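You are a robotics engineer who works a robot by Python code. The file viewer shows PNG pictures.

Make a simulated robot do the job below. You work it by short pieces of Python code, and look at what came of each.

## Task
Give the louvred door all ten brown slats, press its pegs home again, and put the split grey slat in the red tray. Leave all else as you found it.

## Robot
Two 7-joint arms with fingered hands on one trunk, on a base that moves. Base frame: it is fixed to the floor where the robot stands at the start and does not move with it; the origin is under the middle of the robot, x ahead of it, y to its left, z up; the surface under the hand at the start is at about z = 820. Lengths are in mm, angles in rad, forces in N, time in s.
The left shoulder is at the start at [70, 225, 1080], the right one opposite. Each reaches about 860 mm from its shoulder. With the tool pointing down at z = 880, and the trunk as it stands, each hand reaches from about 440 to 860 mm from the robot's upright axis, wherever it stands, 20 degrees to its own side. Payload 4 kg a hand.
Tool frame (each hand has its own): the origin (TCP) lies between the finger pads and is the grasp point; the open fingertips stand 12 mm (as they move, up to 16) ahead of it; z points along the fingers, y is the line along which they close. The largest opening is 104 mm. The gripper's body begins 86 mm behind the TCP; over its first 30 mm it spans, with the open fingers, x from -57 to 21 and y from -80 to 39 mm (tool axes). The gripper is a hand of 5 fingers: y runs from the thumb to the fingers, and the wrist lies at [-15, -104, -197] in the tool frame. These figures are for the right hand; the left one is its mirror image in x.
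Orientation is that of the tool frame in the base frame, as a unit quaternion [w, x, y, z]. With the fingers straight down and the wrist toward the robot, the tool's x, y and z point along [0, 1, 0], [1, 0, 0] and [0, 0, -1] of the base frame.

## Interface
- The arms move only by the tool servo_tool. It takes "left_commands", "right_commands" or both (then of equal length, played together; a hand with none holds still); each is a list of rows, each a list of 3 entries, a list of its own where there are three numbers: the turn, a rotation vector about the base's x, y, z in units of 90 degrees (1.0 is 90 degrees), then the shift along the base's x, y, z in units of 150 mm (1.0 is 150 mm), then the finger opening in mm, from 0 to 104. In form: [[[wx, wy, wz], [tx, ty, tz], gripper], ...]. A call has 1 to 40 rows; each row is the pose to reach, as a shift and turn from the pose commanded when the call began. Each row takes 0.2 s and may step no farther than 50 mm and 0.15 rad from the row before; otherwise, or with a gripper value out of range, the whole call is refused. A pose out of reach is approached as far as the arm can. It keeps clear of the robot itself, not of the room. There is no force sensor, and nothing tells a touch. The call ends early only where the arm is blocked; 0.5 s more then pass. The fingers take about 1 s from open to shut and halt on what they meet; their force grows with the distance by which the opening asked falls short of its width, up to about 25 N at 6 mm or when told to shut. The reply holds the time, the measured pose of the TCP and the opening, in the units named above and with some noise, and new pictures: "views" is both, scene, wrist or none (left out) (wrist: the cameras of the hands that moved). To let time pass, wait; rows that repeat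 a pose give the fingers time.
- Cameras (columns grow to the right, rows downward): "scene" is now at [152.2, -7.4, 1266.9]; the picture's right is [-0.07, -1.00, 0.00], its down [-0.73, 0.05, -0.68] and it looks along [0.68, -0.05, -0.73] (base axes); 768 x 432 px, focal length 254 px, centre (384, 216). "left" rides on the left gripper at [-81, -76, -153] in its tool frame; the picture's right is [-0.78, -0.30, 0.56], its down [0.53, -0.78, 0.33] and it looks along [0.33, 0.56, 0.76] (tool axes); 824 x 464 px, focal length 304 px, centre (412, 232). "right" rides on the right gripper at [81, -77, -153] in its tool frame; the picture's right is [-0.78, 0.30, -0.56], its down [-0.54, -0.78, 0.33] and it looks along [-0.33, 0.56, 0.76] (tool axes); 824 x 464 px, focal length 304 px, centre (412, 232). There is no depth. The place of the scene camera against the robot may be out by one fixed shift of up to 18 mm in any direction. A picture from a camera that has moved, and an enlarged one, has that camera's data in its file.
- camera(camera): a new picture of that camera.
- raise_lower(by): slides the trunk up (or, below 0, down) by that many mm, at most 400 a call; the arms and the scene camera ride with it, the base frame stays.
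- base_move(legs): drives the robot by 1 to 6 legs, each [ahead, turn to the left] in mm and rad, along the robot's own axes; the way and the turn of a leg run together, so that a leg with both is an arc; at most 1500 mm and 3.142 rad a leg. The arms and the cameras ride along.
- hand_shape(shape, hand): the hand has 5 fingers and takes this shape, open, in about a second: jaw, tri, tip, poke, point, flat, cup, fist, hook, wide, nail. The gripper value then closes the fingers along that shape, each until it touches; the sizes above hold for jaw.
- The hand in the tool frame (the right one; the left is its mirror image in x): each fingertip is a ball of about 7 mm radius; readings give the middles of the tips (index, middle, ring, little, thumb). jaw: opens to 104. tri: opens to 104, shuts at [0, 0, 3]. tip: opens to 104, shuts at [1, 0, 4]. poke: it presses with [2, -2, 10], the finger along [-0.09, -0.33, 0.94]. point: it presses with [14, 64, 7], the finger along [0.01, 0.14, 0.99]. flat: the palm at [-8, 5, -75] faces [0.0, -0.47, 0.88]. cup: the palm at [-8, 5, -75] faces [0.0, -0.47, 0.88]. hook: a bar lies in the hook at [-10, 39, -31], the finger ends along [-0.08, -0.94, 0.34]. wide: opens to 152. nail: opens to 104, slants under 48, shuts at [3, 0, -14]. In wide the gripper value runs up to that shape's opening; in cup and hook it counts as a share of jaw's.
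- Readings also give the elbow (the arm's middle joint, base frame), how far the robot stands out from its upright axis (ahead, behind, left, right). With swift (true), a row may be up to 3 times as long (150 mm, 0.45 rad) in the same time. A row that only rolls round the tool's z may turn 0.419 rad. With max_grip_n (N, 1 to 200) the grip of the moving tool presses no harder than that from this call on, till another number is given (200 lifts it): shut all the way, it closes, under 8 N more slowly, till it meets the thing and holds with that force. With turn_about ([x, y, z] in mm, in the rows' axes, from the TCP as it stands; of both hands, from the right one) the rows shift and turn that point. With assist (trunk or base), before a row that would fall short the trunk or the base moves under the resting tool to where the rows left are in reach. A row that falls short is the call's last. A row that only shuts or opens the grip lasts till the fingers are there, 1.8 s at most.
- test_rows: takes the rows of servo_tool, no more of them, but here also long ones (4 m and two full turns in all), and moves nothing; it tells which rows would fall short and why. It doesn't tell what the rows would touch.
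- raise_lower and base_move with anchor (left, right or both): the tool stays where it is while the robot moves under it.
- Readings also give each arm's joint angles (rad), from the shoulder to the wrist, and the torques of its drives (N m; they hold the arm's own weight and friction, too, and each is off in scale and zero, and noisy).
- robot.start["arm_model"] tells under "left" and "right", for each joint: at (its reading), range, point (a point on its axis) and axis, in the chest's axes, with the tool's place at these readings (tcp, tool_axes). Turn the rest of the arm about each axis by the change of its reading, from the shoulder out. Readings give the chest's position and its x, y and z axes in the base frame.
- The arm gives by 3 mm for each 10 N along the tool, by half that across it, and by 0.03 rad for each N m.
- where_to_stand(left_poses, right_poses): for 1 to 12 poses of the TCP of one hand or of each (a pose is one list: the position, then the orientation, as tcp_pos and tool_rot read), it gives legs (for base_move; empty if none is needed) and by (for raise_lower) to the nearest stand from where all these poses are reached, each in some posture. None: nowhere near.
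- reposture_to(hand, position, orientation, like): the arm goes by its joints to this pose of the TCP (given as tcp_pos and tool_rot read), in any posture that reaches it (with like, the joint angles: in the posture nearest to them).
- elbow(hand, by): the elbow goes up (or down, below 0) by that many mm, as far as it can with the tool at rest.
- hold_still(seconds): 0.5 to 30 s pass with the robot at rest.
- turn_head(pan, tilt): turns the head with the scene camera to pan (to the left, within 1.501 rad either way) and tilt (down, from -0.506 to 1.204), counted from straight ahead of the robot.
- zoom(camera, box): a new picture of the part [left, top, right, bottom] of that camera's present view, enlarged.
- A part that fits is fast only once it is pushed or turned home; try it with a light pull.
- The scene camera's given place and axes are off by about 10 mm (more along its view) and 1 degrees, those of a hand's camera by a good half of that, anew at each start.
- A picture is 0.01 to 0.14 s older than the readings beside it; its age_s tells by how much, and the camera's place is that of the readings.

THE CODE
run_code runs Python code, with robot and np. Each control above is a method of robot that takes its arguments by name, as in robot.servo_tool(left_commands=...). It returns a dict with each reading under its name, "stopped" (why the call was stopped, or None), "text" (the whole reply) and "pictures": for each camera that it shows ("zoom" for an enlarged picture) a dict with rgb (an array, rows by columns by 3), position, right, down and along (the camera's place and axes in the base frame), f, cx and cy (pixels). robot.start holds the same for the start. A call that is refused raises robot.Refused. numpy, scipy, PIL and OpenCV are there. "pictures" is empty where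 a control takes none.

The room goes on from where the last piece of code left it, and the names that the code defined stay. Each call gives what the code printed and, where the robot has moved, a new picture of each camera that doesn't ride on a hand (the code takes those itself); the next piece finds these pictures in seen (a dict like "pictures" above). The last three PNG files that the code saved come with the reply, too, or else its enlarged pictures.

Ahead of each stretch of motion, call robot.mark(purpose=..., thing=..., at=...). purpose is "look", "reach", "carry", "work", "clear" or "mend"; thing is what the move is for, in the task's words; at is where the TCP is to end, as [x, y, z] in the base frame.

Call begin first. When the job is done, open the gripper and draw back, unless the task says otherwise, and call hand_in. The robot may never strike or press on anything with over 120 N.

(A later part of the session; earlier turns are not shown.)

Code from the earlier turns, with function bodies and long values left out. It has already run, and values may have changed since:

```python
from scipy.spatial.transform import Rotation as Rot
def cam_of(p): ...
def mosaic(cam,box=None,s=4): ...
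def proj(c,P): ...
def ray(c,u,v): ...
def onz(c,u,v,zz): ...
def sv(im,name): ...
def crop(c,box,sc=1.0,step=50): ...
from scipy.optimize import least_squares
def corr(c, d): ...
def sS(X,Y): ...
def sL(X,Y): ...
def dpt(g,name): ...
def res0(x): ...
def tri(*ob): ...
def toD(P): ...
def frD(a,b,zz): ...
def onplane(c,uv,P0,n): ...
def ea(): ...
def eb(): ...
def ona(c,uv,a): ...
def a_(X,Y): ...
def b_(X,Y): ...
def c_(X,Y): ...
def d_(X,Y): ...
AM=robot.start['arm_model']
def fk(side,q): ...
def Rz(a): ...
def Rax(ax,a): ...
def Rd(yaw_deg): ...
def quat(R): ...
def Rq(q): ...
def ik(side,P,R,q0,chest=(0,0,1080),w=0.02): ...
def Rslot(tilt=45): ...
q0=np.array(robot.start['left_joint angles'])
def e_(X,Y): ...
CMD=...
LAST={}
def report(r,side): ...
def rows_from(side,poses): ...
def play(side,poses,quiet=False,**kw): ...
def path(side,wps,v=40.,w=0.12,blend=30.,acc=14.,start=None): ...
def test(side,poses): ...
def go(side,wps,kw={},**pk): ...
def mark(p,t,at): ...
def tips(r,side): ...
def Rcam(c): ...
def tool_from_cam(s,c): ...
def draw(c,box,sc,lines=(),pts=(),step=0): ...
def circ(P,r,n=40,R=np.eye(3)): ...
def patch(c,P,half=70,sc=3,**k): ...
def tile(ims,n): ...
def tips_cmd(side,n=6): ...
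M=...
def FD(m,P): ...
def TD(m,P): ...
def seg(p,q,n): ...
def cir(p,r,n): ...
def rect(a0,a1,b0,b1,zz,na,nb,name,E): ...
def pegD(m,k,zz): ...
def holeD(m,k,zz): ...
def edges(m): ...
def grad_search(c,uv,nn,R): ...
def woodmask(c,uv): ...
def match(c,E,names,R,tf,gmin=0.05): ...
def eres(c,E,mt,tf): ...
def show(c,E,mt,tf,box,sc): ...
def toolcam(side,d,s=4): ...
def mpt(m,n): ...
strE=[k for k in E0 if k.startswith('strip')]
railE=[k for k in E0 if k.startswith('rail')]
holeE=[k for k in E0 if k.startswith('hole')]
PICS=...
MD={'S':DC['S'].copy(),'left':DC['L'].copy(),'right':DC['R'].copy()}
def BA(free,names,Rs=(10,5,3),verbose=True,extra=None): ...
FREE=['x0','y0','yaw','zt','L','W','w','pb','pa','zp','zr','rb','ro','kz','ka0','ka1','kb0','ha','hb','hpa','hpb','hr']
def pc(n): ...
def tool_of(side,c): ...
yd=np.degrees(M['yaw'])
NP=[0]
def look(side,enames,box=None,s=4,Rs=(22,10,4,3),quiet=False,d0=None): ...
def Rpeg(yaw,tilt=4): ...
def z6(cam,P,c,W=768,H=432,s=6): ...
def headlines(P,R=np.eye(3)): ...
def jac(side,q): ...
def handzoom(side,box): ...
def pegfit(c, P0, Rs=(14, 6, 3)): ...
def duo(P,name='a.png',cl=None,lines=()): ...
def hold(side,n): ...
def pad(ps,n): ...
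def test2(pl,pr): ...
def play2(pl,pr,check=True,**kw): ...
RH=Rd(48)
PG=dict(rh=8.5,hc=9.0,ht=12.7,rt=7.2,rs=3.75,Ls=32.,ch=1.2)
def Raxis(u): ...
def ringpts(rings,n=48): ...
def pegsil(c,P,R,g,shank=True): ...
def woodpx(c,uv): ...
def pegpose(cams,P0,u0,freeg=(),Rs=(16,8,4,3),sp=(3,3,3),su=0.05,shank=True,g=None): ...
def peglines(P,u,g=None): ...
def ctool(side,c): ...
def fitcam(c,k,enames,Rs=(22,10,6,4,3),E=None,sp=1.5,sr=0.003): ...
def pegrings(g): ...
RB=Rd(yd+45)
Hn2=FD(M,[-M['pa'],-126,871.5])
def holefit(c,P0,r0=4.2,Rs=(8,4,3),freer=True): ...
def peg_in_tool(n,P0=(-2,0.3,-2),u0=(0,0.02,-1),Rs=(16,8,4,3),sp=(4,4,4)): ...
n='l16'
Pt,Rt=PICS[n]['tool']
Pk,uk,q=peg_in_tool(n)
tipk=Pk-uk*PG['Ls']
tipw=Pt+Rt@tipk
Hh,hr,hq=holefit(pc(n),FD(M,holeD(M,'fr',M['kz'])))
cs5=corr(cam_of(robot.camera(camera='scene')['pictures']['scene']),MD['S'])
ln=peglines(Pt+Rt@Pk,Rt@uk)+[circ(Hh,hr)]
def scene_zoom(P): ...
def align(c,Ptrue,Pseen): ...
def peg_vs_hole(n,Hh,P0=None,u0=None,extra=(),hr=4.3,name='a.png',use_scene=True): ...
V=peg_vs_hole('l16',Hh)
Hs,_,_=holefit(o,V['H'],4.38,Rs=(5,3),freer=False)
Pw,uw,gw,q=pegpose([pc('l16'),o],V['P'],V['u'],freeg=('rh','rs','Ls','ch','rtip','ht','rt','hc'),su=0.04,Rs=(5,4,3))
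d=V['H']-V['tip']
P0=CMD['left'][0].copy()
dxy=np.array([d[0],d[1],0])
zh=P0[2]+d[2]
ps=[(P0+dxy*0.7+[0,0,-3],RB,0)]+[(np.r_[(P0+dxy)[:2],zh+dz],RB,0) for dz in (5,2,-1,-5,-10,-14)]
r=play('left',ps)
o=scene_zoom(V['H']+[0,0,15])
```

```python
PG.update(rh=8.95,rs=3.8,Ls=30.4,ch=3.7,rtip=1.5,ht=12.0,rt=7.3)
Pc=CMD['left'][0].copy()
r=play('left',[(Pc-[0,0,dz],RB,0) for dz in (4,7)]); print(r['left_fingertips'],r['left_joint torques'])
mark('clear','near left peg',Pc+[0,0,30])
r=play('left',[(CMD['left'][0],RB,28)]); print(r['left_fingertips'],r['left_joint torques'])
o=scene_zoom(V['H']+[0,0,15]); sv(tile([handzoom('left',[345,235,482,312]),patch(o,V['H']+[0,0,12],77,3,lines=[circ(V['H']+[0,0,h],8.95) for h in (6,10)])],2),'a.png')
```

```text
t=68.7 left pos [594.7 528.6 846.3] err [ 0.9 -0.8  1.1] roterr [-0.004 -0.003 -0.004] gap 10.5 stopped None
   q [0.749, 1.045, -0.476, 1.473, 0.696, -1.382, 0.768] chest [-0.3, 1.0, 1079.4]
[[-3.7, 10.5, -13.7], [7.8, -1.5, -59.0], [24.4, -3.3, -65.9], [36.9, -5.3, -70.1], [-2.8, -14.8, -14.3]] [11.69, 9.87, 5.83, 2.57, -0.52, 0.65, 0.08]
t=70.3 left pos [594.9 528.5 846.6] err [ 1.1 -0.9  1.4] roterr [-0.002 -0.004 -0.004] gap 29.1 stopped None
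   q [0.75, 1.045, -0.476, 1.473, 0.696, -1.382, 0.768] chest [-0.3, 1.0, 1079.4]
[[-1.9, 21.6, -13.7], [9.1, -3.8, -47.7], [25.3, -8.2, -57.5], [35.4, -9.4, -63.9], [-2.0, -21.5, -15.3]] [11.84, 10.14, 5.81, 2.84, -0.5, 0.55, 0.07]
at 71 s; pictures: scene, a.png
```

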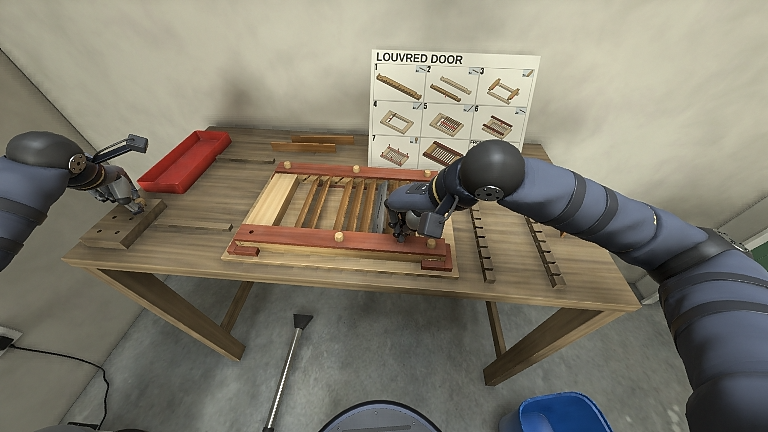

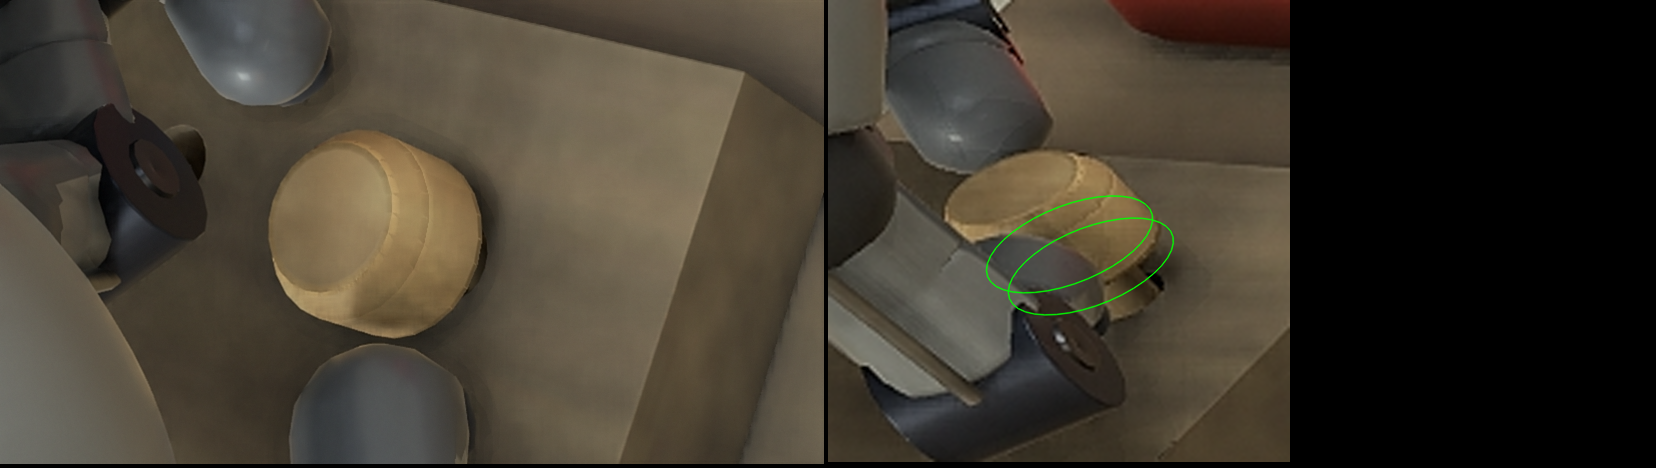

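```python
PARTS={'stripN':(-110.4,0),'stripF':(110.4,0),'stileN':(-110.4,0),'stileF':(110.4,0),'railL':(0,182),'railR':(0,-182)}
OFF={k:np.zeros(3) for k in PARTS}   # da, db, turn (mm at 180 mm)
def moveE(E,off):
    o={}
    for k,(P,T) in E.items():
        p=k.split('_')[0]
        if p in off:
            da,db,dt=off[p]; a0,b0=PARTS[p]; th=dt/180.; Q=P.copy()
            Q[:,0]=P[:,0]+da-th*(P[:,1]-b0); Q[:,1]=P[:,1]+db+th*(P[:,0]-a0); o[k]=(Q,T)
        else: o[k]=(P,T)
    return o
def look(side,enames,box=None,s=4,Rs=(22,10,6,4,3),quiet=False,sig=0.5,c=None,sp=1.2,E0=None):
    if c is None:
        c=mosaic(side,box,s)
        if box: c['box']=[v*s for v in box]
    k='S' if side=='scene' else side
    E=E0 or edges(M); E={n:E[n] for n in enames}; tf=lambda P:FD(M,P); ps=sorted({n.split('_')[0] for n in enames}&set(PARTS))
    xp=np.concatenate([MD[k]]+[OFF[p] for p in ps]); x=xp.copy(); sg0=np.r_[[sp]*3,[0.0025]*3,[sig]*(3*len(ps))]
    un=lambda x:dict(zip(ps,x[6:].reshape(-1,3)))
    for R in Rs:
        mt=match(corr(c,x[:6]),moveE(E,un(x)),enames,R,tf); sg=max(R/4,1)
        def f(x):
            e=eres(corr(c,x[:6]),moveE(E,un(x)),mt,tf)/sg; return np.r_[np.sign(e)*np.sqrt(np.log1p(e**2))*0.6,(x-xp)/sg0]
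        x=least_squares(f,x,x_scale=sg0).x
    d=x[:6]; NP[0]+=1; n='%s%d'%(side[0],NP[0]); PICS[n]=dict(c=c,k=k,d=d,e=list(enames),mt=mt,off=un(x),E=moveE(E,un(x)))
    e=eres(corr(c,d),PICS[n]['E'],mt,tf)
    if not quiet: print(n,'d-md',np.round(d-MD[k],3),'n',len(e),'inl',(abs(e)<1).sum(),{p:np.round(v,1).tolist() for p,v in un(x).items()})
    if side!='scene':
        Pt,Rt=tool_of(side,corr(c,d)); PICS[n]['tool']=(Pt,Rt); PICS[n]['cmd']=(CMD[side][0].copy(),CMD[side][1].copy())
        if not quiet: print('   tool',Pt,'-cmd',Pt-CMD[side][0],Rot.from_matrix(Rt@CMD[side][1].T).as_rotvec())
    # free the filtered copies of older pictures
    for m in list(PICS)[:-3]: PICS[m]['c'].pop('fl',None)
    return n
GN=np.array([-2.8,-1.0,-14.5])
def peg_target(Pp,R): return Pp+[0,0,9.5]-R@GN
def report(r,side):
    P=np.array(r[side+'_tcp_pos']); R=Rq(r[side+'_tool_rot'])
    e=P-CMD[side][0]; er=Rot.from_matrix(R@CMD[side][1].T).as_rotvec(); q=np.array(r[side+'_joint angles']); rg=np.array(AM[side]['range']); mg=np.minimum(q-rg[:,0],rg[:,1]-q)
    print('t=%.1f %s'%(r['time'],side),P,'err',np.round(e,1),np.round(er,3),'gap',r[side+'_finger_gap'],'tq',r[side+'_joint torques'][:4],'margin %.2f j%d'%(mg.min(),mg.argmin()+1),r['stopped'] or '')
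Rn=Rd(yd-20)
Tq=peg_target(FD(M,pegD(M,'NM',M['zt'])),Rn); Pc=CMD['left'][0].copy()
pl=path('left',[(Pc+[0,0,32],RB,28,16),(Pc*.5+Tq*.5+[0,0,62],Rd(yd+12),28),(Tq+[0,0,42],Rn,27),(Tq+[0,0,20],Rn,27,12)],v=42,blend=25)
pr=path('right',[(Hn2,RH,0,4)]); pr=hold('right',len(pl)-len(pr))+pr
mark('reach','near middle peg',Tq)
r=play2(pl,pr)
def see_peg(k,en=None):
    n=look('left',en or strE+railE,[206,0,824,464]); c=pc(n)
    Pp,u,_,q=pegpose([c],FD(M,pegD(M,k,M['zt'])),[0,0,1],sp=(2,2,0.02),su=0.001,shank=False,Rs=(10,5,3))
    print('peg',k,TD(M,Pp)-pegD(M,k,0),q); return n,Pp
n,Pp=see_peg('NM')
sv(patch(pc(n),Pp+[0,0,16],240,1,lines=peglines(Pp,[0,0,1])[:3]),'a.png')
```

```text
t=75.3 left [462.   60.5 881.4] err [0.4 0.8 0.4] [ 0.001 -0.006  0.003] gap 28.0 tq [13.17, 0.38, 4.93, 1.96] margin 0.31 j4 
t=75.3 right [442.6 -66.2 878.9] err [0.8 0.7 7.4] [ 0.008 -0.012 -0.003] gap 0.0 tq [6.51, 2.67, 0.41, 0.82] margin 0.29 j4 
l17 d-md [0.52  0.701 0.246 0.    0.002 0.001] n 148 inl 131 {'railL': [-0.0, -0.2, 0.0], 'railR': [0.0, 0.2, 0.0], 'stripF': [0.3, -0.0, 0.2], 'stripN': [-0.2, 0.0, 0.2]}
   tool [461.793  60.236 881.298] -cmd [0.159 0.572 0.313] [-0.001 -0.001  0.003]
peg NM [ -0.09   -0.244 865.985] (60, 0.7666666666666667)
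at 75 s; pictures: scene, a.png
```

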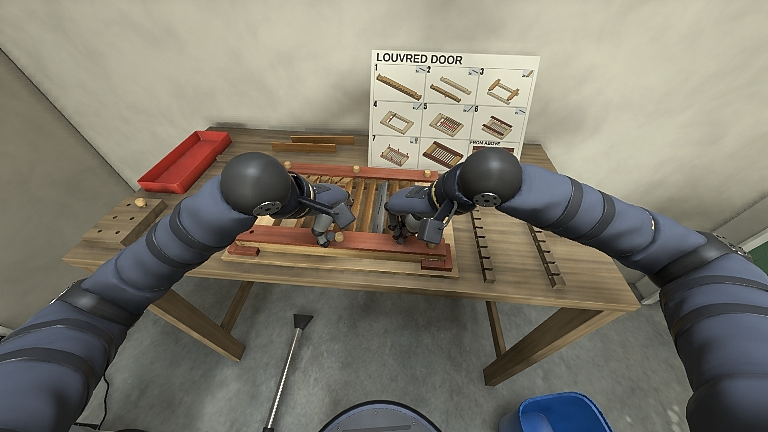

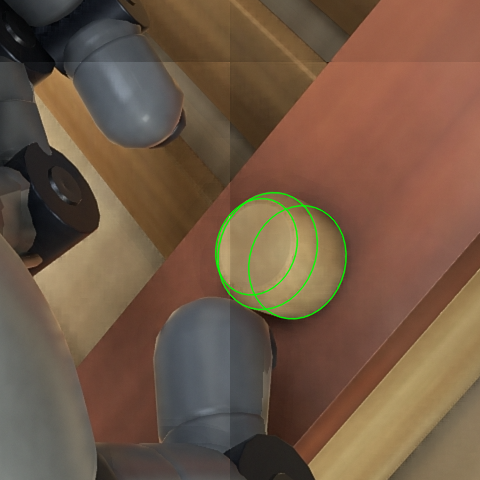

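```python
def grab_peg(n,Pp,R):
    Pt,Rt=PICS[n]['tool']; off=Pt-CMD['left'][0]
    Tq=peg_target(Pp,R)-off*[0.8,0.8,0]
    z0=CMD['left'][0][2]-Tq[2]
    ps=[(Tq+[0,0,dz],R,27) for dz in (z0*0.7,z0*0.35,2,-1)]+[(Tq+[0,0,-2],R,0)]*5
    r=play('left',ps,max_grip_n=25); f=np.array(r['left_fingertips']); print('tips',f[0],f[4])
    return Tq,r
def pull_peg(Tq,R,top=50):
    r=play('left',[(Tq+[0,0,dz],R,0) for dz in (2,7,12,17,23,30,38,45,top)]); f=np.array(r['left_fingertips']); print('tips',f[0],f[4]); return r
Tq,r=grab_peg(n,Pp,Rn)
f=np.array(r['left_fingertips'])
if 24<f[0,1]-f[4,1]<31.5:
    mark('work','near middle peg',Tq+[0,0,50]); r=pull_peg(Tq,Rn)
sv(handzoom('left',[335,225,500,318]),'a.png')
```

```text
t=77.6 left [461.8  58.8 861.7] err [ 0.4 -0.2  2.7] [-0.    -0.007  0.005] gap 12.1 tq [10.72, 1.14, 3.51, 2.16] margin 0.31 j4 
tips [ -4.   12.  -14.2] [ -3.8 -16.3 -14.9]
t=79.8 left [461.8  59.3 911.4] err [0.4 0.3 0.4] [ 0.    -0.004  0.003] gap 8.3 tq [12.87, 1.29, 5.0, 1.56] margin 0.25 j6 
tips [ -4.3  11.9 -12.4] [ -3.2 -16.2 -14. ]
at 80 s; pictures: scene, a.png
```

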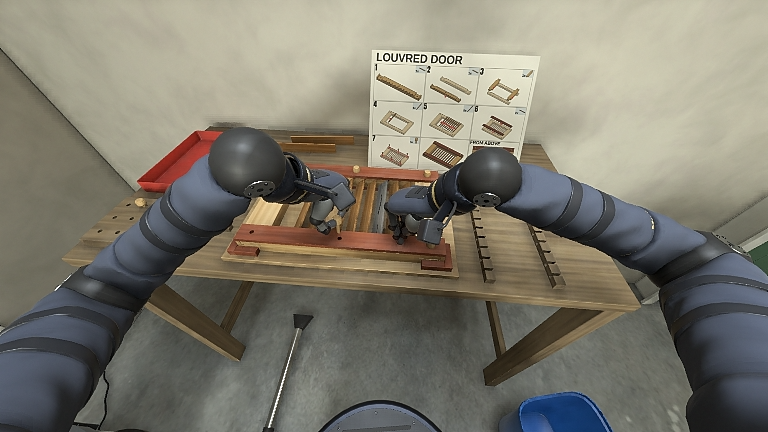

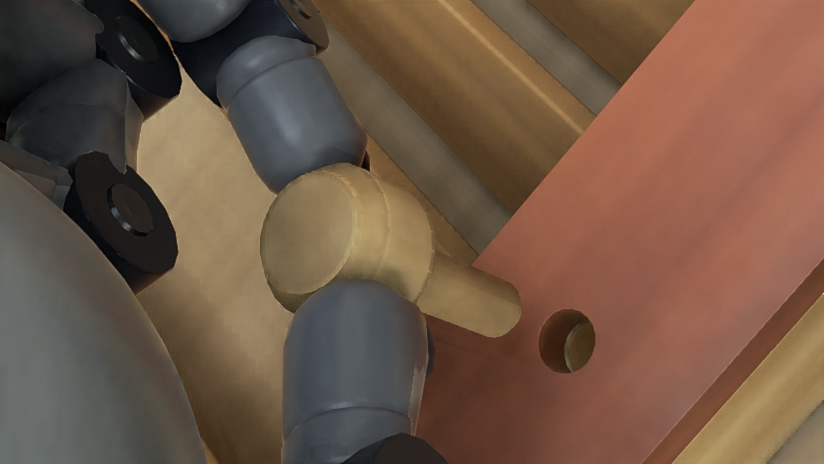

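```python
def handballs(side):
    B=[]
    def cap(p,q,r0,r1,n=4):
        for t in np.linspace(0,1,n): B.append(np.r_[np.array(p)*(1-t)+np.array(q)*t,r0*(1-t)+r1*t])
    for x in (8,-9,-26,-42):
        cap((x,26,-68),(x*0.4-9,-55,-135),16,34); cap((x,28,-65),(x,33,-25),12,10,3); cap((x,33,-25),(x,8,2),10,8,3)
    cap((-15,-71,-153),(-15,-104,-197),42,50,3); cap((5,-35,-90),(3,-50,-45),22,15,3); cap((3,-50,-45),(0,-35,-12),15,10,3); cap((0,-35,-12),(0,-8,2),10,8,3)
    cap((86,-82,-162),(86,-82,-162),36,36,1); cap((75,-82,-162),(20,-85,-170),16,16,3)
    B=np.array(B)
    if side=='left': B[:,0]*=-1
    return B
HB={s:handballs(s) for s in('left','right')}
def clearance(Pl,Rl,Pr,Rr):
    a=HB['left'][:,:3]@Rl.T+Pl; b=HB['right'][:,:3]@Rr.T+Pr
    return float((np.linalg.norm(a[:,None]-b[None],axis=2)-HB['left'][:,3:4]-HB['right'][None,:,3]).min())
print('now',clearance(*CMD['left'][:2],*CMD['right'][:2]))
for k,Hs_ in (('NR',[(0,-182),(15,-182)]),('FR',[(0,-182),(-15,-182),(-40,-182)])):
  for ly in (-20,-40):
    for a,b in Hs_:
        row=[]
        for ry in (48,70,90,105):
            Rl=Rd(yd+ly); T=peg_target(FD(M,pegD(M,k,M['zt'])),Rl); H=FD(M,[a,b,870.])
            row.append(round(min(clearance(T+[0,0,dz],Rl,H,Rd(ry)) for dz in(0,25,50))))
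        q,e,mg=ik('left',T,Rl,q0); print(k,ly,a,row,'left ik %.1f %.2f'%(e,mg.min()))
for a in (-40,15):
  for ry in (48,70,90,105):
    q,e,mg=ik('right',FD(M,[a,-182,870.]),Rd(ry),np.array(LAST['right_joint angles'])); print(a,ry,'%.1f %.2f j%d'%(e,mg.min(),mg.argmin()+1),np.round(q,2))
```

```text
now 31.495352732745218
NR -20 0 [-25, 12, 26, 21] left ik 0.0 0.53
NR -20 15 [-20, 16, 41, 35] left ik 0.0 0.53
NR -40 0 [-21, 13, 19, 12] left ik 0.0 0.60
NR -40 15 [-20, 16, 33, 27] left ik 0.0 0.60
FR -20 0 [-44, -54, -51, -42] left ik 0.0 0.27
FR -20 -15 [-34, -49, -59, -55] left ik 0.0 0.27
FR -20 -40 [-11, -32, -50, -67] left ik 0.0 0.27
FR -40 0 [-23, -22, -20, -18] left ik 0.0 0.30
FR -40 -15 [-17, -20, -23, -25] left ik 0.0 0.30
FR -40 -40 [-8, -17, -26, -34] left ik 0.0 0.30
-40 48 0.0 0.16 j7 [ 1.59  0.95 -1.63  2.02 -1.76  0.9  -2.85]
-40 70 41.7 0.00 j7 [ 2.2   0.73 -2.44  2.06 -1.57  0.36 -3.  ]
-40 90 83.2 0.00 j3 [ 2.26  0.63 -2.57  2.12 -1.8   0.18 -3.  ]
-40 105 112.7 0.00 j3 [ 2.24  0.6  -2.57  2.14 -2.    0.15 -3.  ]
15 48 1.2 0.00 j7 [ 1.75  0.85 -1.85  1.81 -1.57  0.76 -3.  ]
15 70 57.5 0.00 j7 [ 2.18  0.65 -2.47  1.93 -1.57  0.29 -3.  ]
15 90 98.1 0.00 j3 [ 2.21  0.6  -2.57  1.98 -1.83  0.13 -3.  ]
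15 105 126.8 0.00 j3 [ 2.18  0.59 -2.57  2.   -2.05  0.08 -3.  ]
at 80 s; pictures: none, as the robot has not moved
```

```python
qr_now=np.array(LAST['right_joint angles']); ql_now=np.array(LAST['left_joint angles'])
def Rhold(yaw,pitch=0,roll=0): return Rd(yaw)@Rax([1,0,0],np.radians(-pitch))@Rax([0,1,0],np.radians(roll))
for k,As,lys in (('NR',(-30,-10,10,30),(-20,-50,-75)),('FR',(20,0,-20,-40),(-45,-60,-72))):
    out=[]; ikc={}
    for ly in lys:
        Rl=Rd(yd+ly); T=peg_target(FD(M,pegD(M,k,M['zt'])),Rl); q,e,mg=ik('left',T+[0,0,25],Rl,ql_now); print(k,ly,'%.1f %.2f'%(e,mg.min()),np.round(q,2))
        for a in As:
            for ry in (-10,10,25,40,55):
                for pit in (-15,0,20):
                  for rol in (-12,0):
                    Rr=Rhold(ry,pit,rol); H=FD(M,[a,-186,870.])
                    cl=min(clearance(T+[0,0,dz],Rl,H,Rr) for dz in(0,25,50))
                    if cl>15:
                        key=(a,ry,pit,rol)
                        if key not in ikc: q,e,mg=ik('right',H,Rr,qr_now); ikc[key]=(e,mg.min())
                        if ikc[key][0]<0.5 and ikc[key][1]>0.12: out.append((a,ly,ry,pit,rol,round(cl),round(float(ikc[key][1]),2)))
    for a in As: print(k,sorted([o for o in out if o[0]==a],key=lambda o:-o[5])[:6])
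print(Rhold(0,0,-12)[:,2])
```

```text
NR -20 0.0 0.53 [ 1.68  0.13 -1.66  1.93  1.01 -1.32  1.41]
NR -50 0.0 0.63 [ 1.5   0.24 -1.49  1.88  1.13 -1.13  0.7 ]
NR -75 0.0 0.65 [ 1.43  0.25 -1.4   1.75  1.44 -1.08  0.03]
NR []
NR []
NR [(10, -20, -10, -15, 0, 21, 0.66), (10, -20, -10, -15, -12, 18, 0.57)]
NR [(30, -20, -10, -15, 0, 40, 0.67), (30, -20, -10, -15, -12, 35, 0.58), (30, -20, 10, -15, 0, 26, 0.72), (30, -20, 10, -15, -12, 22, 0.68), (30, -50, -10, -15, 0, 22, 0.67), (30, -75, -10, -15, 0, 22, 0.67)]
FR -45 0.0 0.29 [ 1.49 -0.11 -1.37  0.79  1.39 -1.02 -0.04]
FR -60 0.0 0.22 [ 1.49 -0.19 -1.3   0.58  1.59 -1.08 -0.51]
FR -72 1.3 0.02 [ 1.54 -0.38 -1.09  0.14  1.6  -1.21 -0.98]
FR [(20, -72, 10, 20, 0, 37, 0.17), (20, -72, 25, 20, -12, 34, 0.16), (20, -72, 25, 20, 0, 31, 0.35), (20, -72, 40, 20, -12, 31, 0.36), (20, -72, -10, 20, 0, 30, 0.18), (20, -72, 10, 20, -12, 29, 0.14)]
FR [(0, -72, 40, 20, -12, 43, 0.32), (0, -72, 40, 20, 0, 43, 0.45), (0, -72, 55, 20, -12, 43, 0.31), (0, -72, 10, 20, 0, 42, 0.14), (0, -72, 25, 20, 0, 42, 0.32), (0, -72, 25, 20, -12, 40, 0.13)]
FR [(-20, -72, 40, 20, -12, 48, 0.27), (-20, -72, 40, 20, 0, 48, 0.37), (-20, -72, 55, 20, -12, 47, 0.33), (-20, -72, 10, 20, 0, 46, 0.12), (-20, -72, 25, 20, 0, 46, 0.27), (-20, -72, -10, 20, 0, 45, 0.21)]
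FR [(-40, -72, 40, 20, 0, 56, 0.3), (-40, -72, 40, 20, -12, 55, 0.2), (-40, -72, 25, 20, 0, 54, 0.2), (-40, -72, -10, 20, 0, 52, 0.19), (-40, -72, 55, 20, -12, 52, 0.3), (-40, -72, -10, 20, -12, 48, 0.28)]
[ 0.    -0.208 -0.978]
at 80 s; pictures: none, as the robot has not moved
```

```python
for k,ly,a,cands in (('NR',-20,15,[(0,-15,10),(10,-15,10),(10,-20,12),(0,-20,0)]),('FR',-58,0,[(30,20,0),(30,20,10),(40,20,10),(40,10,10)])):
    Rl=Rd(yd+ly); T=peg_target(FD(M,pegD(M,k,M['zt'])),Rl)
    for cnd in cands:
        Rr=Rhold(*cnd); H=FD(M,[a,-186,870.]); q,e,mg=ik('right',H,Rr,qr_now)
        print(k,cnd,round(min(clearance(T+[0,0,dz],Rl,H,Rr) for dz in(0,25,50))),'%.1f %.2f'%(e,mg.min()))
def contact_z(R):  # how far the closed jaw's lowest tip reaches below the TCP
    t=np.array([[5.1,3.3,4.1],[-10.7,0.8,3.8],[-26.4,4.4,1.6],[-42.7,5.2,-12.1],[-2.1,-2.7,0.5]])@R.T; return -t[:,2].min()+8.5,t[t[:,2].argmin()]
RH3=Rhold(5,-17,8); dzc,low=contact_z(RH3); print(dzc,low)
H3=FD(M,[15,-178,M['zr']+dzc-7.5]); print(H3)
tipk=np.array([-4.2,-1.2,25.3])
def to_block(hk,pr=None):
    Hh=FD(M,holeD(M,hk,M['kz'])); Tb=Hh+[0,0,9]-RB@tipk-[1.6,-0.2,0.7]; P0=CMD['left'][0]; y0_=np.degrees(np.arctan2(CMD['left'][1][1,1],CMD['left'][1][0,1]))
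    mid=P0*.5+Tb*.5; mid[2]=925
    pl=path('left',[(mid,Rd((y0_+yd+45)/2),0),(Tb+[0,0,34],RB,0),(Tb,RB,0,12)],v=44,blend=22)
    return pl,Tb,Hh
pl,Tb,Hh=to_block('fl')
pr=path('right',[(Hn2+[0,0,36],RH,0),(H3+[0,0,40],RH3,0),(H3+[0,0,18],RH3,0,12)],v=30,blend=12)
pr=hold('right',2)+pr
mark('carry','near middle peg',Tb-[0,0,30])
r=play2(pl,pr)
M['kb1']=548.
blkE=['blk_n','blk_f','blk_r','blk_l']+holeE
n=look('left',blkE,[250,190,640,464])
V=peg_vs_hole(n,Hh,P0=np.array([-4.2,-1.2,-5.]))
```

```text
NR (0, -15, 10) 31 0.0 0.75
NR (10, -15, 10) 27 0.0 0.75
NR (10, -20, 12) 40 0.0 0.70
NR (0, -20, 0) 32 0.0 0.68
FR (30, 20, 0) 28 0.0 0.37
FR (30, 20, 10) 34 0.0 0.45
FR (40, 20, 10) 34 0.0 0.10
FR (40, 10, 10) 24 0.0 0.09
14.815258519331659 [  4.919 -25.589  -6.315]
[ 558.322 -136.288  864.711]
t=84.2 left [601.7 567.4 874.9] err [ 1.9 -1.5 -0.6] [0.    0.    0.001] gap 9.2 tq [12.53, 9.48, 5.43, 3.24] margin 0.62 j6 
t=84.2 right [ 559.5 -135.3  881.1] err [ 1.2  1.  -1.6] [ 0.002 -0.001 -0.001] gap 0.0 tq [14.73, 0.93, 5.43, 1.04] margin 0.44 j6 
l18 d-md [-0.226 -1.367  0.754  0.001 -0.001  0.   ] n 94 inl 75 {}
   tool [602.685 567.996 874.485] -cmd [ 2.899 -0.862 -1.038] [ 0.002 -0.001 -0.003]
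tip-hole [ 0.006 -0.28   6.164] axis [0.024 0.049 0.999] in tool [-2.336 -0.536 -3.962] [ 0.026  0.051 -0.998] (117, 0.8632478632478633) hole r 4.35 q 0.88 ('scene q 1.00', array([0.207, 0.124, 0.   ]))
at 84 s; pictures: scene, a.png
```

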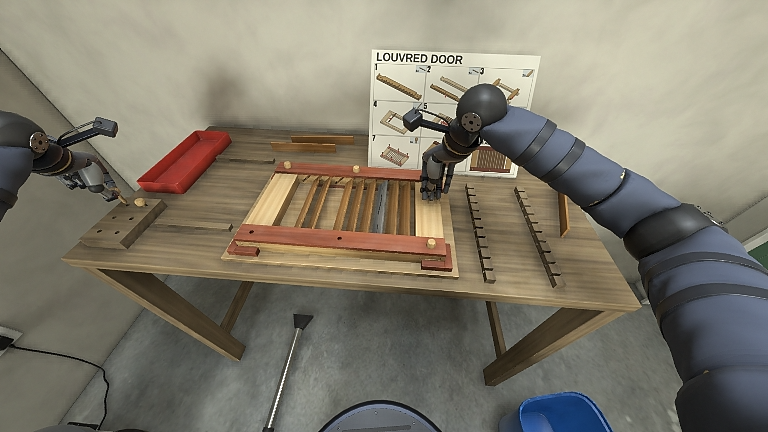

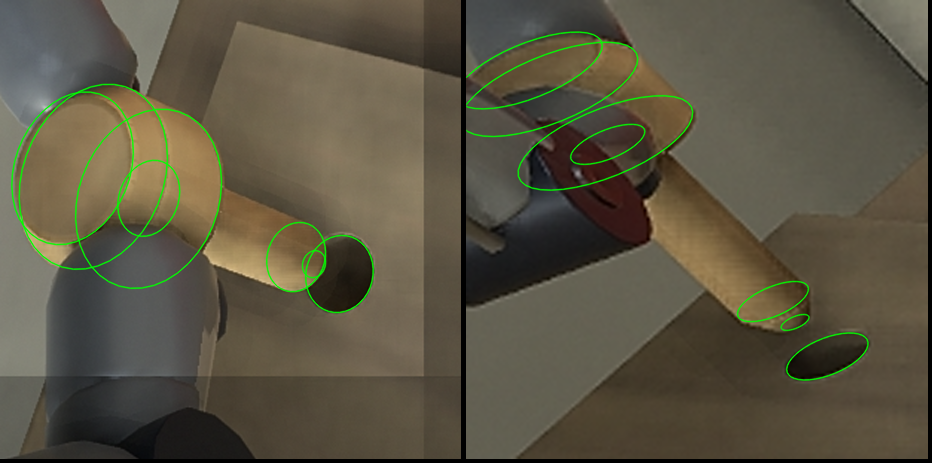

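```python
def insert_rows(V,R,depths,g=0,k=0.8):
    d=V['H']-V['tip']; P0=CMD['left'][0].copy(); out=[]; lean=-V['u'][:2]/V['u'][2]*PG['Ls']*k
    for dep in depths:
        f=np.clip(dep/14,0,1); out.append((P0+d+np.r_[lean*f,-dep],R,g))
    return out
def drop_in_block(V):
    h=V['tip'][2]-V['H'][2]
    r=play('left',insert_rows(V,RB,(-max(2.5,h*0.5),-0.5,3,8,14,18.5,21)))
    ok=r['left_tcp_pos'][2]-CMD['left'][0][2]<3.2
    return ok
def leave_block_to(k,R,thing,pr=None):
    Pc=CMD['left'][0].copy(); Tq=peg_target(FD(M,pegD(M,k,M['zt'])),R); y1=np.degrees(np.arctan2(R[1,1],R[0,1]))
    mark('clear','peg in the block',Pc+[0,0,32]); play('left',[(Pc,RB,28)],quiet=True)
    mid=Pc*.5+Tq*.5; mid[2]=918
    pl=path('left',[(Pc+[0,0,34],RB,28,16),(mid,Rd((y1+yd+45)/2),28),(Tq+[0,0,42],R,27),(Tq+[0,0,20],R,27,12)],v=44,blend=25)
    mark('reach',thing,Tq)
    if pr is None: 
        t=test('left',pl)
        if not t.startswith('every'): print(t); return None
        return play('left',pl)
    return play2(pl,hold('right',max(0,len(pl)-len(pr)))+pr)
if drop_in_block(V):
    r=leave_block_to('NR',Rn,'near right peg',path('right',[(H3,RH3,0,4)]))
    n,Pp=see_peg('NR')
    sv(patch(pc(n),Pp+[0,0,16],240,1,lines=peglines(Pp,[0,0,1])[:3]),'a.png')
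```

```text
t=85.9 left [599.8 567.5 849. ] err [ 0.6 -0.5  0.6] [-0.001 -0.002 -0.001] gap 9.3 tq [10.55, 11.0, 5.09, 2.75] margin 0.67 j6 
t=92.7 left [ 436.1 -119.8  881.8] err [ 0.1 -0.   0.8] [ 0.002  0.004 -0.001] gap 27.5 tq [14.3, -1.35, 6.3, 1.46] margin 0.37 j6 
t=92.7 right [ 560.3 -135.1  872. ] err [2.  1.2 7.3] [ 0.001 -0.011 -0.001] gap 0.0 tq [9.14, 1.39, 1.7, 1.06] margin 0.46 j6 
l19 d-md [ 0.716  0.251 -0.094  0.001  0.002  0.001] n 85 inl 70 {'railL': [0.0, -0.0, -0.0], 'railR': [-0.0, -0.3, 0.4], 'stripF': [0.0, 0.6, 0.0], 'stripN': [0.1, -0.2, -0.3]}
   tool [ 435.318 -120.632  880.992] -cmd [-0.653 -0.863  0.007] [-0.     0.002 -0.008]
peg NR [ -0.558  -0.886 865.986] (57, 0.8070175438596491)
at 93 s; pictures: scene, a.png
```

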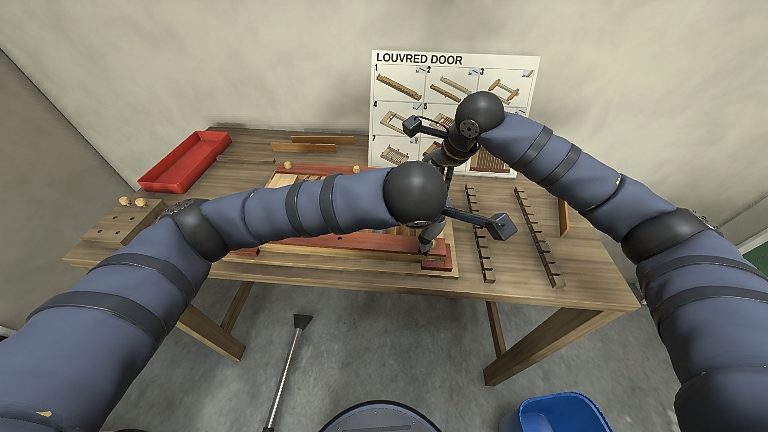

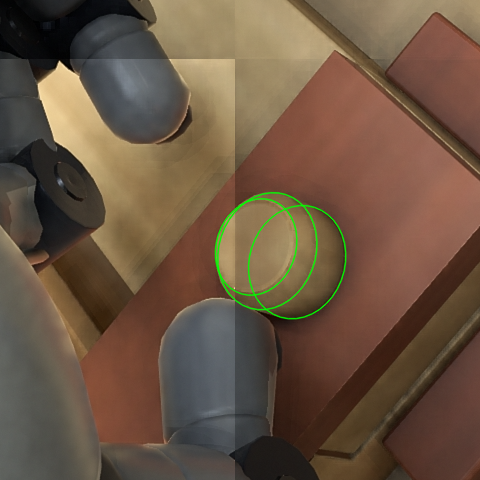

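```python
def grab_peg(n,Pp,R,dzr=0):
    Pt,Rt=PICS[n]['tool']; off=Pt-CMD['left'][0]
    Tq=peg_target(Pp,R)-off*[0.8,0.8,0]
    z0=CMD['left'][0][2]-Tq[2]
    ps=[(Tq+[0,0,dz],R,27) for dz in (z0*0.7,z0*0.35,2,-1)]+[(Tq+[0,0,-2],R,0)]*5
    if dzr:
        Pr,Rr,gr=CMD['right']; r=play2(ps,[(Pr-[0,0,dzr*t],Rr,gr) for t in (.4,.8,1)],max_grip_n=25)
    else: r=play('left',ps,max_grip_n=25)
    f=np.array(r['left_fingertips']); print('tips',f[0],f[4])
    return Tq,r
Tq,r=grab_peg(n,Pp,Rn,dzr=6)
f=np.array(r['left_fingertips'])
if 24<f[0,1]-f[4,1]<31.5:
    mark('work','near right peg',Tq+[0,0,50]); r=play('left',[(Tq+[0,0,dz],Rn,0) for dz in (2,7,12,17)])
sv(handzoom('left',[300,190,600,359]),'a.png')
```

```text
t=95.0 left [ 434.8 -119.7  862. ] err [-1.   0.2  3. ] [-0.003  0.001 -0.002] gap 12.5 tq [12.91, -2.03, 5.0, 1.62] margin 0.40 j6 
t=95.0 right [ 561.1 -135.   870.8] err [ 2.8  1.3 12.1] [-0.001 -0.017  0.002] gap 0.0 tq [5.28, 2.06, -0.67, 0.23] margin 0.46 j6 
tips [ -2.6  13.2 -14.2] [ -2.  -14.8 -14.5]
t=96.5 left [ 435.7 -119.1  877.3] err [-0.1  0.8 -0.7] [ 0.001  0.003 -0.004] gap 6.6 tq [18.17, -4.17, 10.22, 2.77] margin 0.37 j6
at 97 s; pictures: scene, a.png
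```

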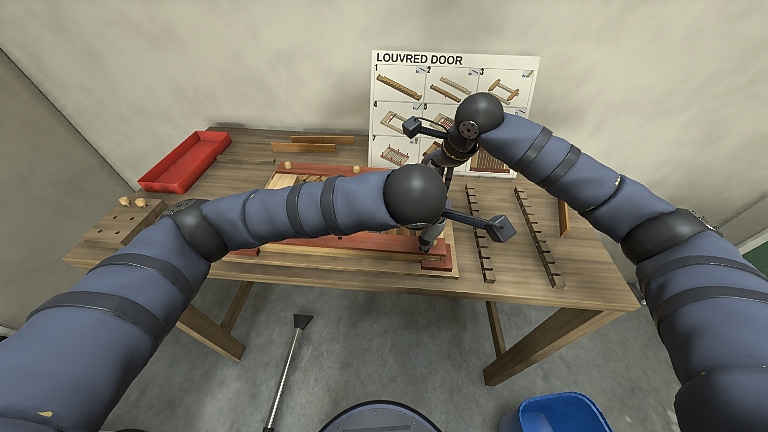

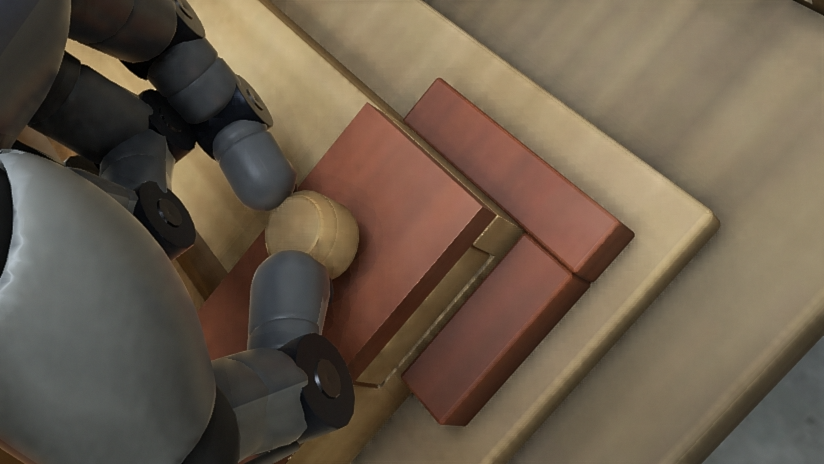

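```python
c=corr(mosaic('left',[206,116,824,464]),MD['left']); E=edges(M)
bl=[FD(M,np.array([[-156.5,-239.5,830.],[-156.5,0,830.]])),FD(M,np.array([[-156.5,-239.5,830.],[100,-239.5,830.]]))]
sv(draw(c,[1100,600,2600,1750],0.8,lines=[FD(M,E[k][0]) for k in strE+railE]+bl),'a.png')
o=scene_zoom(FD(M,[-120,-170,860.])); sv(draw(o,[0,0,768,432],1.3,lines=[FD(M,E[k][0]) for k in strE+railE]),'b.png')
```

```text
at 97 s; pictures: a.png, b.png
```

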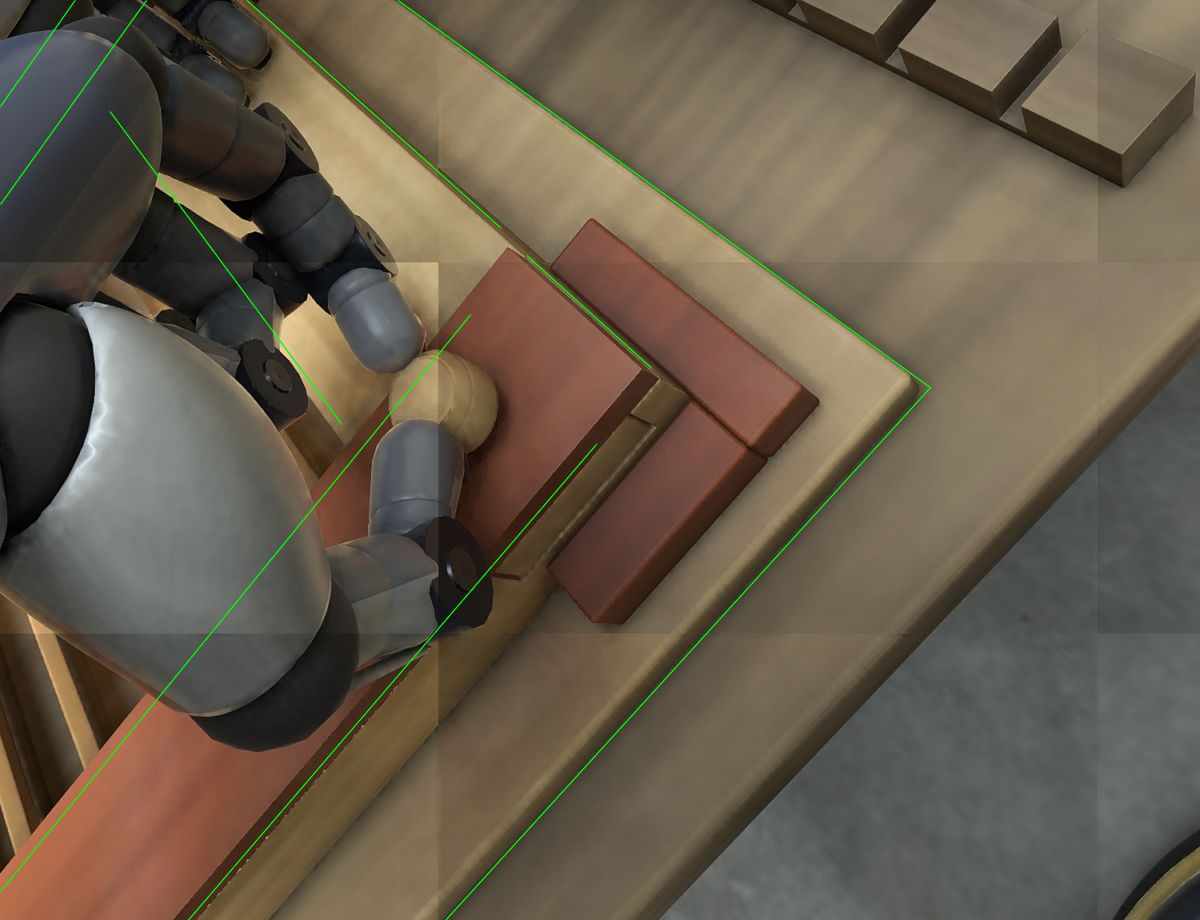

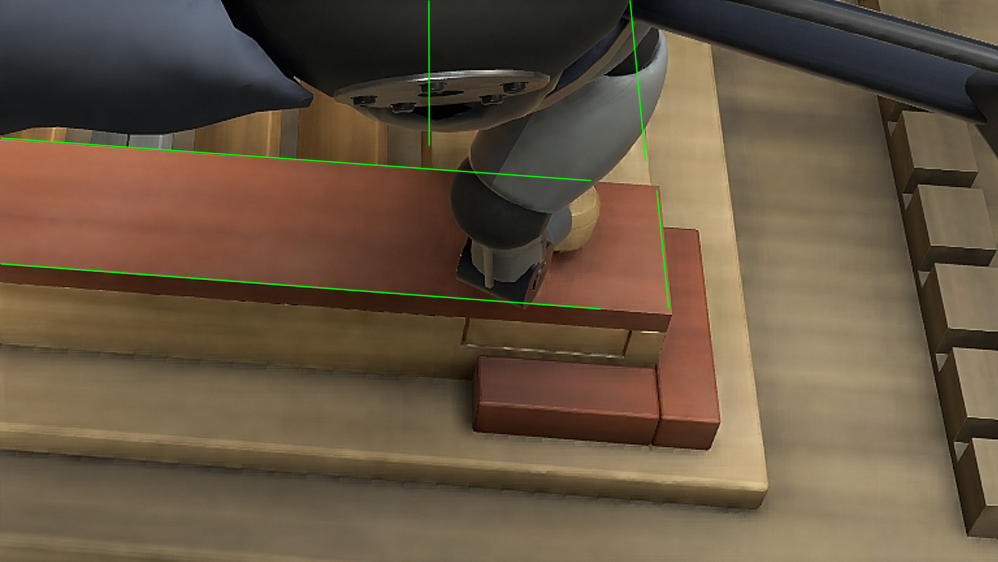

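```python
r=play('left',[(Tq+[0,0,dz],Rn,0) for dz in (22,28,35,42,48,52)]); f=np.array(r['left_fingertips']); print(f[0],f[4])
im1=handzoom('left',[335,225,500,318])
if f[0,1]-f[4,1]>23:
    RH4=Rhold(30,20,10); dzc,low=contact_z(RH4); print(dzc,low)
    H4=FD(M,[3,-176,M['zr']+dzc-12.5])
    tipk=np.array([-3.6,-1.5,25.8])
    pl,Tb,Hh=to_block('mr')
    pr=hold('right',4)+path('right',[(H3+[0,0,26],RH3,0),(H4+[0,0,26],RH4,0)],v=30,blend=12)
    print(min(clearance(a[0],a[1],b[0],b[1]) for a,b in zip(pad(pl,25),pad(pr,25))))
    mark('carry','near right peg',Tb-[0,0,30])
    r=play2(pl,pr)
    n=look('left',blkE,[250,190,640,464])
    V=peg_vs_hole(n,Hh,P0=np.array([-3.3,-1.0,-4.5]))
sv(im1,'b.png')
```

```text
t=98.8 left [ 435.1 -121.3  914.2] err [-0.7 -1.4  1.2] [-0.001  0.002 -0.004] gap 7.5 tq [14.1, -2.25, 5.99, 1.01] margin 0.32 j6 
[ -3.2  11.1 -12.2] [ -3.1 -15.6 -14.5]
13.488949132735016 [ 7.249 -7.221 -4.989]
25.959066421132505
t=104.1 left [556.1 534.7 876.4] err [1.2 0.2 0.4] [0.    0.    0.002] gap 7.2 tq [9.7, 7.54, 7.02, 1.0] margin 0.73 j6 
t=104.1 right [ 547.4 -133.7  884.5] err [ 0.7 -1.1  0.1] [ 0.001  0.    -0.001] gap 0.0 tq [10.98, 4.29, 5.85, 1.42] margin 0.40 j7 
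l20 d-md [ 1.336 -0.742  1.202  0.001  0.001 -0.   ] n 91 inl 68 {}
   tool [556.605 534.121 875.498] -cmd [ 1.66  -0.363 -0.526] [-0.    -0.002 -0.002]
tip-hole [ 0.146 -2.214  6.736] axis [-0.004  0.052  0.999] in tool [-3.973 -1.316 -3.516] [ 0.043  0.03  -0.999] (122, 0.36065573770491804) hole r 4.31 q 0.73 ('scene q 0.74', array([-0.088,  0.052,  0.   ]))
at 104 s; pictures: scene, a.png, b.png
```

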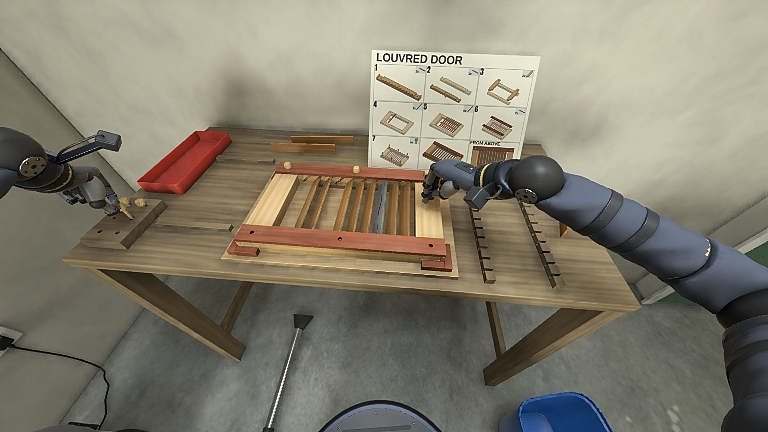

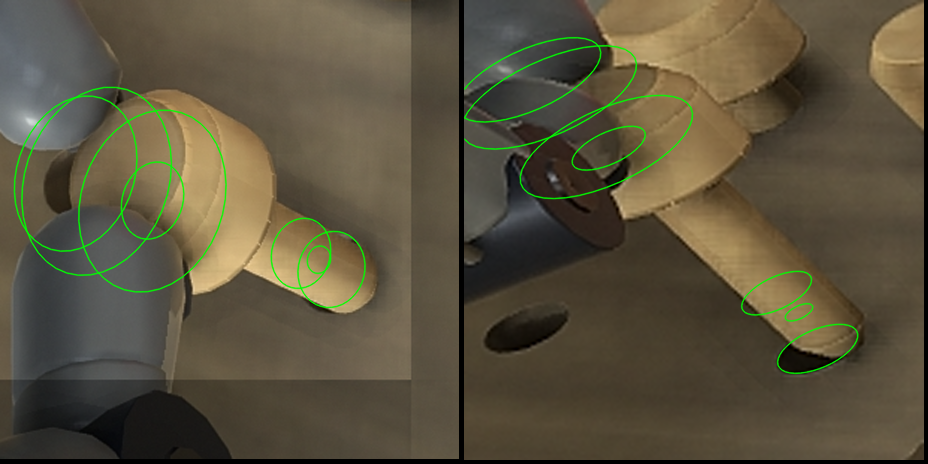

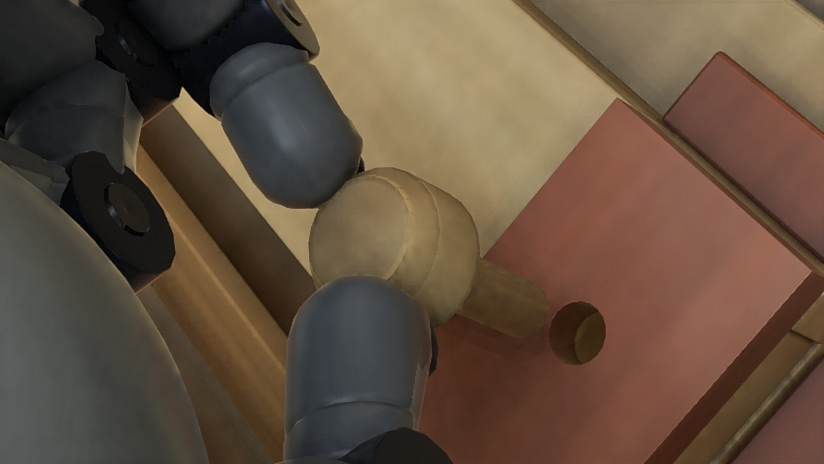

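```python
V=peg_vs_hole(n,FD(M,holeD(M,'mr',M['kz'])),P0=np.array([-4.5,-1.5,2.5]))
print(TD(M,V['H'])-holeD(M,'mr',0))
```

```text
tip-hole [-1.518 -5.507  1.703] axis [0.077 0.082 0.994] in tool [-6.37  -2.102  1.671] [ 0.018  0.113 -0.993] (191, 0.7853403141361257) hole r 4.31 q 0.73 ('scene q 0.76', array([-0.091,  0.044,  0.   ]))
[  0.353   0.321 841.924]
at 104 s; pictures: a.png
```

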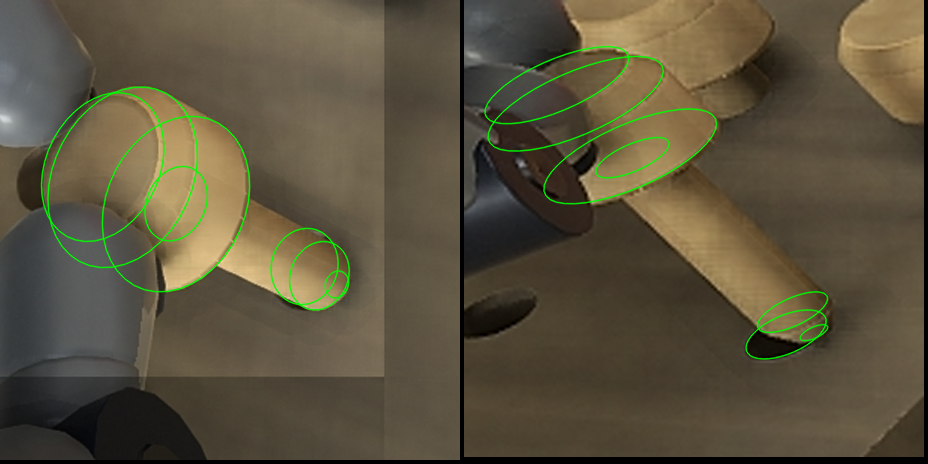

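```python
def insert_rows2(V,heights,g=0,fr=None,kr=1.0,side='left'):
    """tip heights above the mouth; the peg is set upright on the way"""
    P0,R0_,_=CMD[side]; ax=np.cross(V['u'],[0,0,1.]); out=[]
    for i,h in enumerate(heights):
        f=1.0 if fr is None or i>=len(fr) else fr[i]
        Rc=Rot.from_rotvec(ax*kr*f).as_matrix(); tip=V['tip']*(1-f)+V['H']*f; tip[2]=V['H'][2]+h
        out.append((tip+Rc@(P0-V['tip']),Rc@R0_,g))
    return out
r=play('left',insert_rows2(V,(3,3,2,0,-3,-8,-13),fr=(.5,.9),kr=0.9)); f=np.array(r['left_fingertips']); print(f[0],f[4])
o=scene_zoom(V['H']+[0,0,15]); sv(tile([handzoom('left',[345,235,482,312]),patch(o,V['H']+[0,0,12],77,3)],2),'a.png')
```

```text
t=105.7 left [554.  536.8 861. ] err [-0.2 -0.8 -0.7] [0.001 0.005 0.   ] gap 7.2 tq [9.48, 8.07, 6.98, 0.37] margin 0.82 j4 
[ -3.5   9.9 -13.3] [ -3.7 -13.5 -14.8]
at 106 s; pictures: scene, a.png
```

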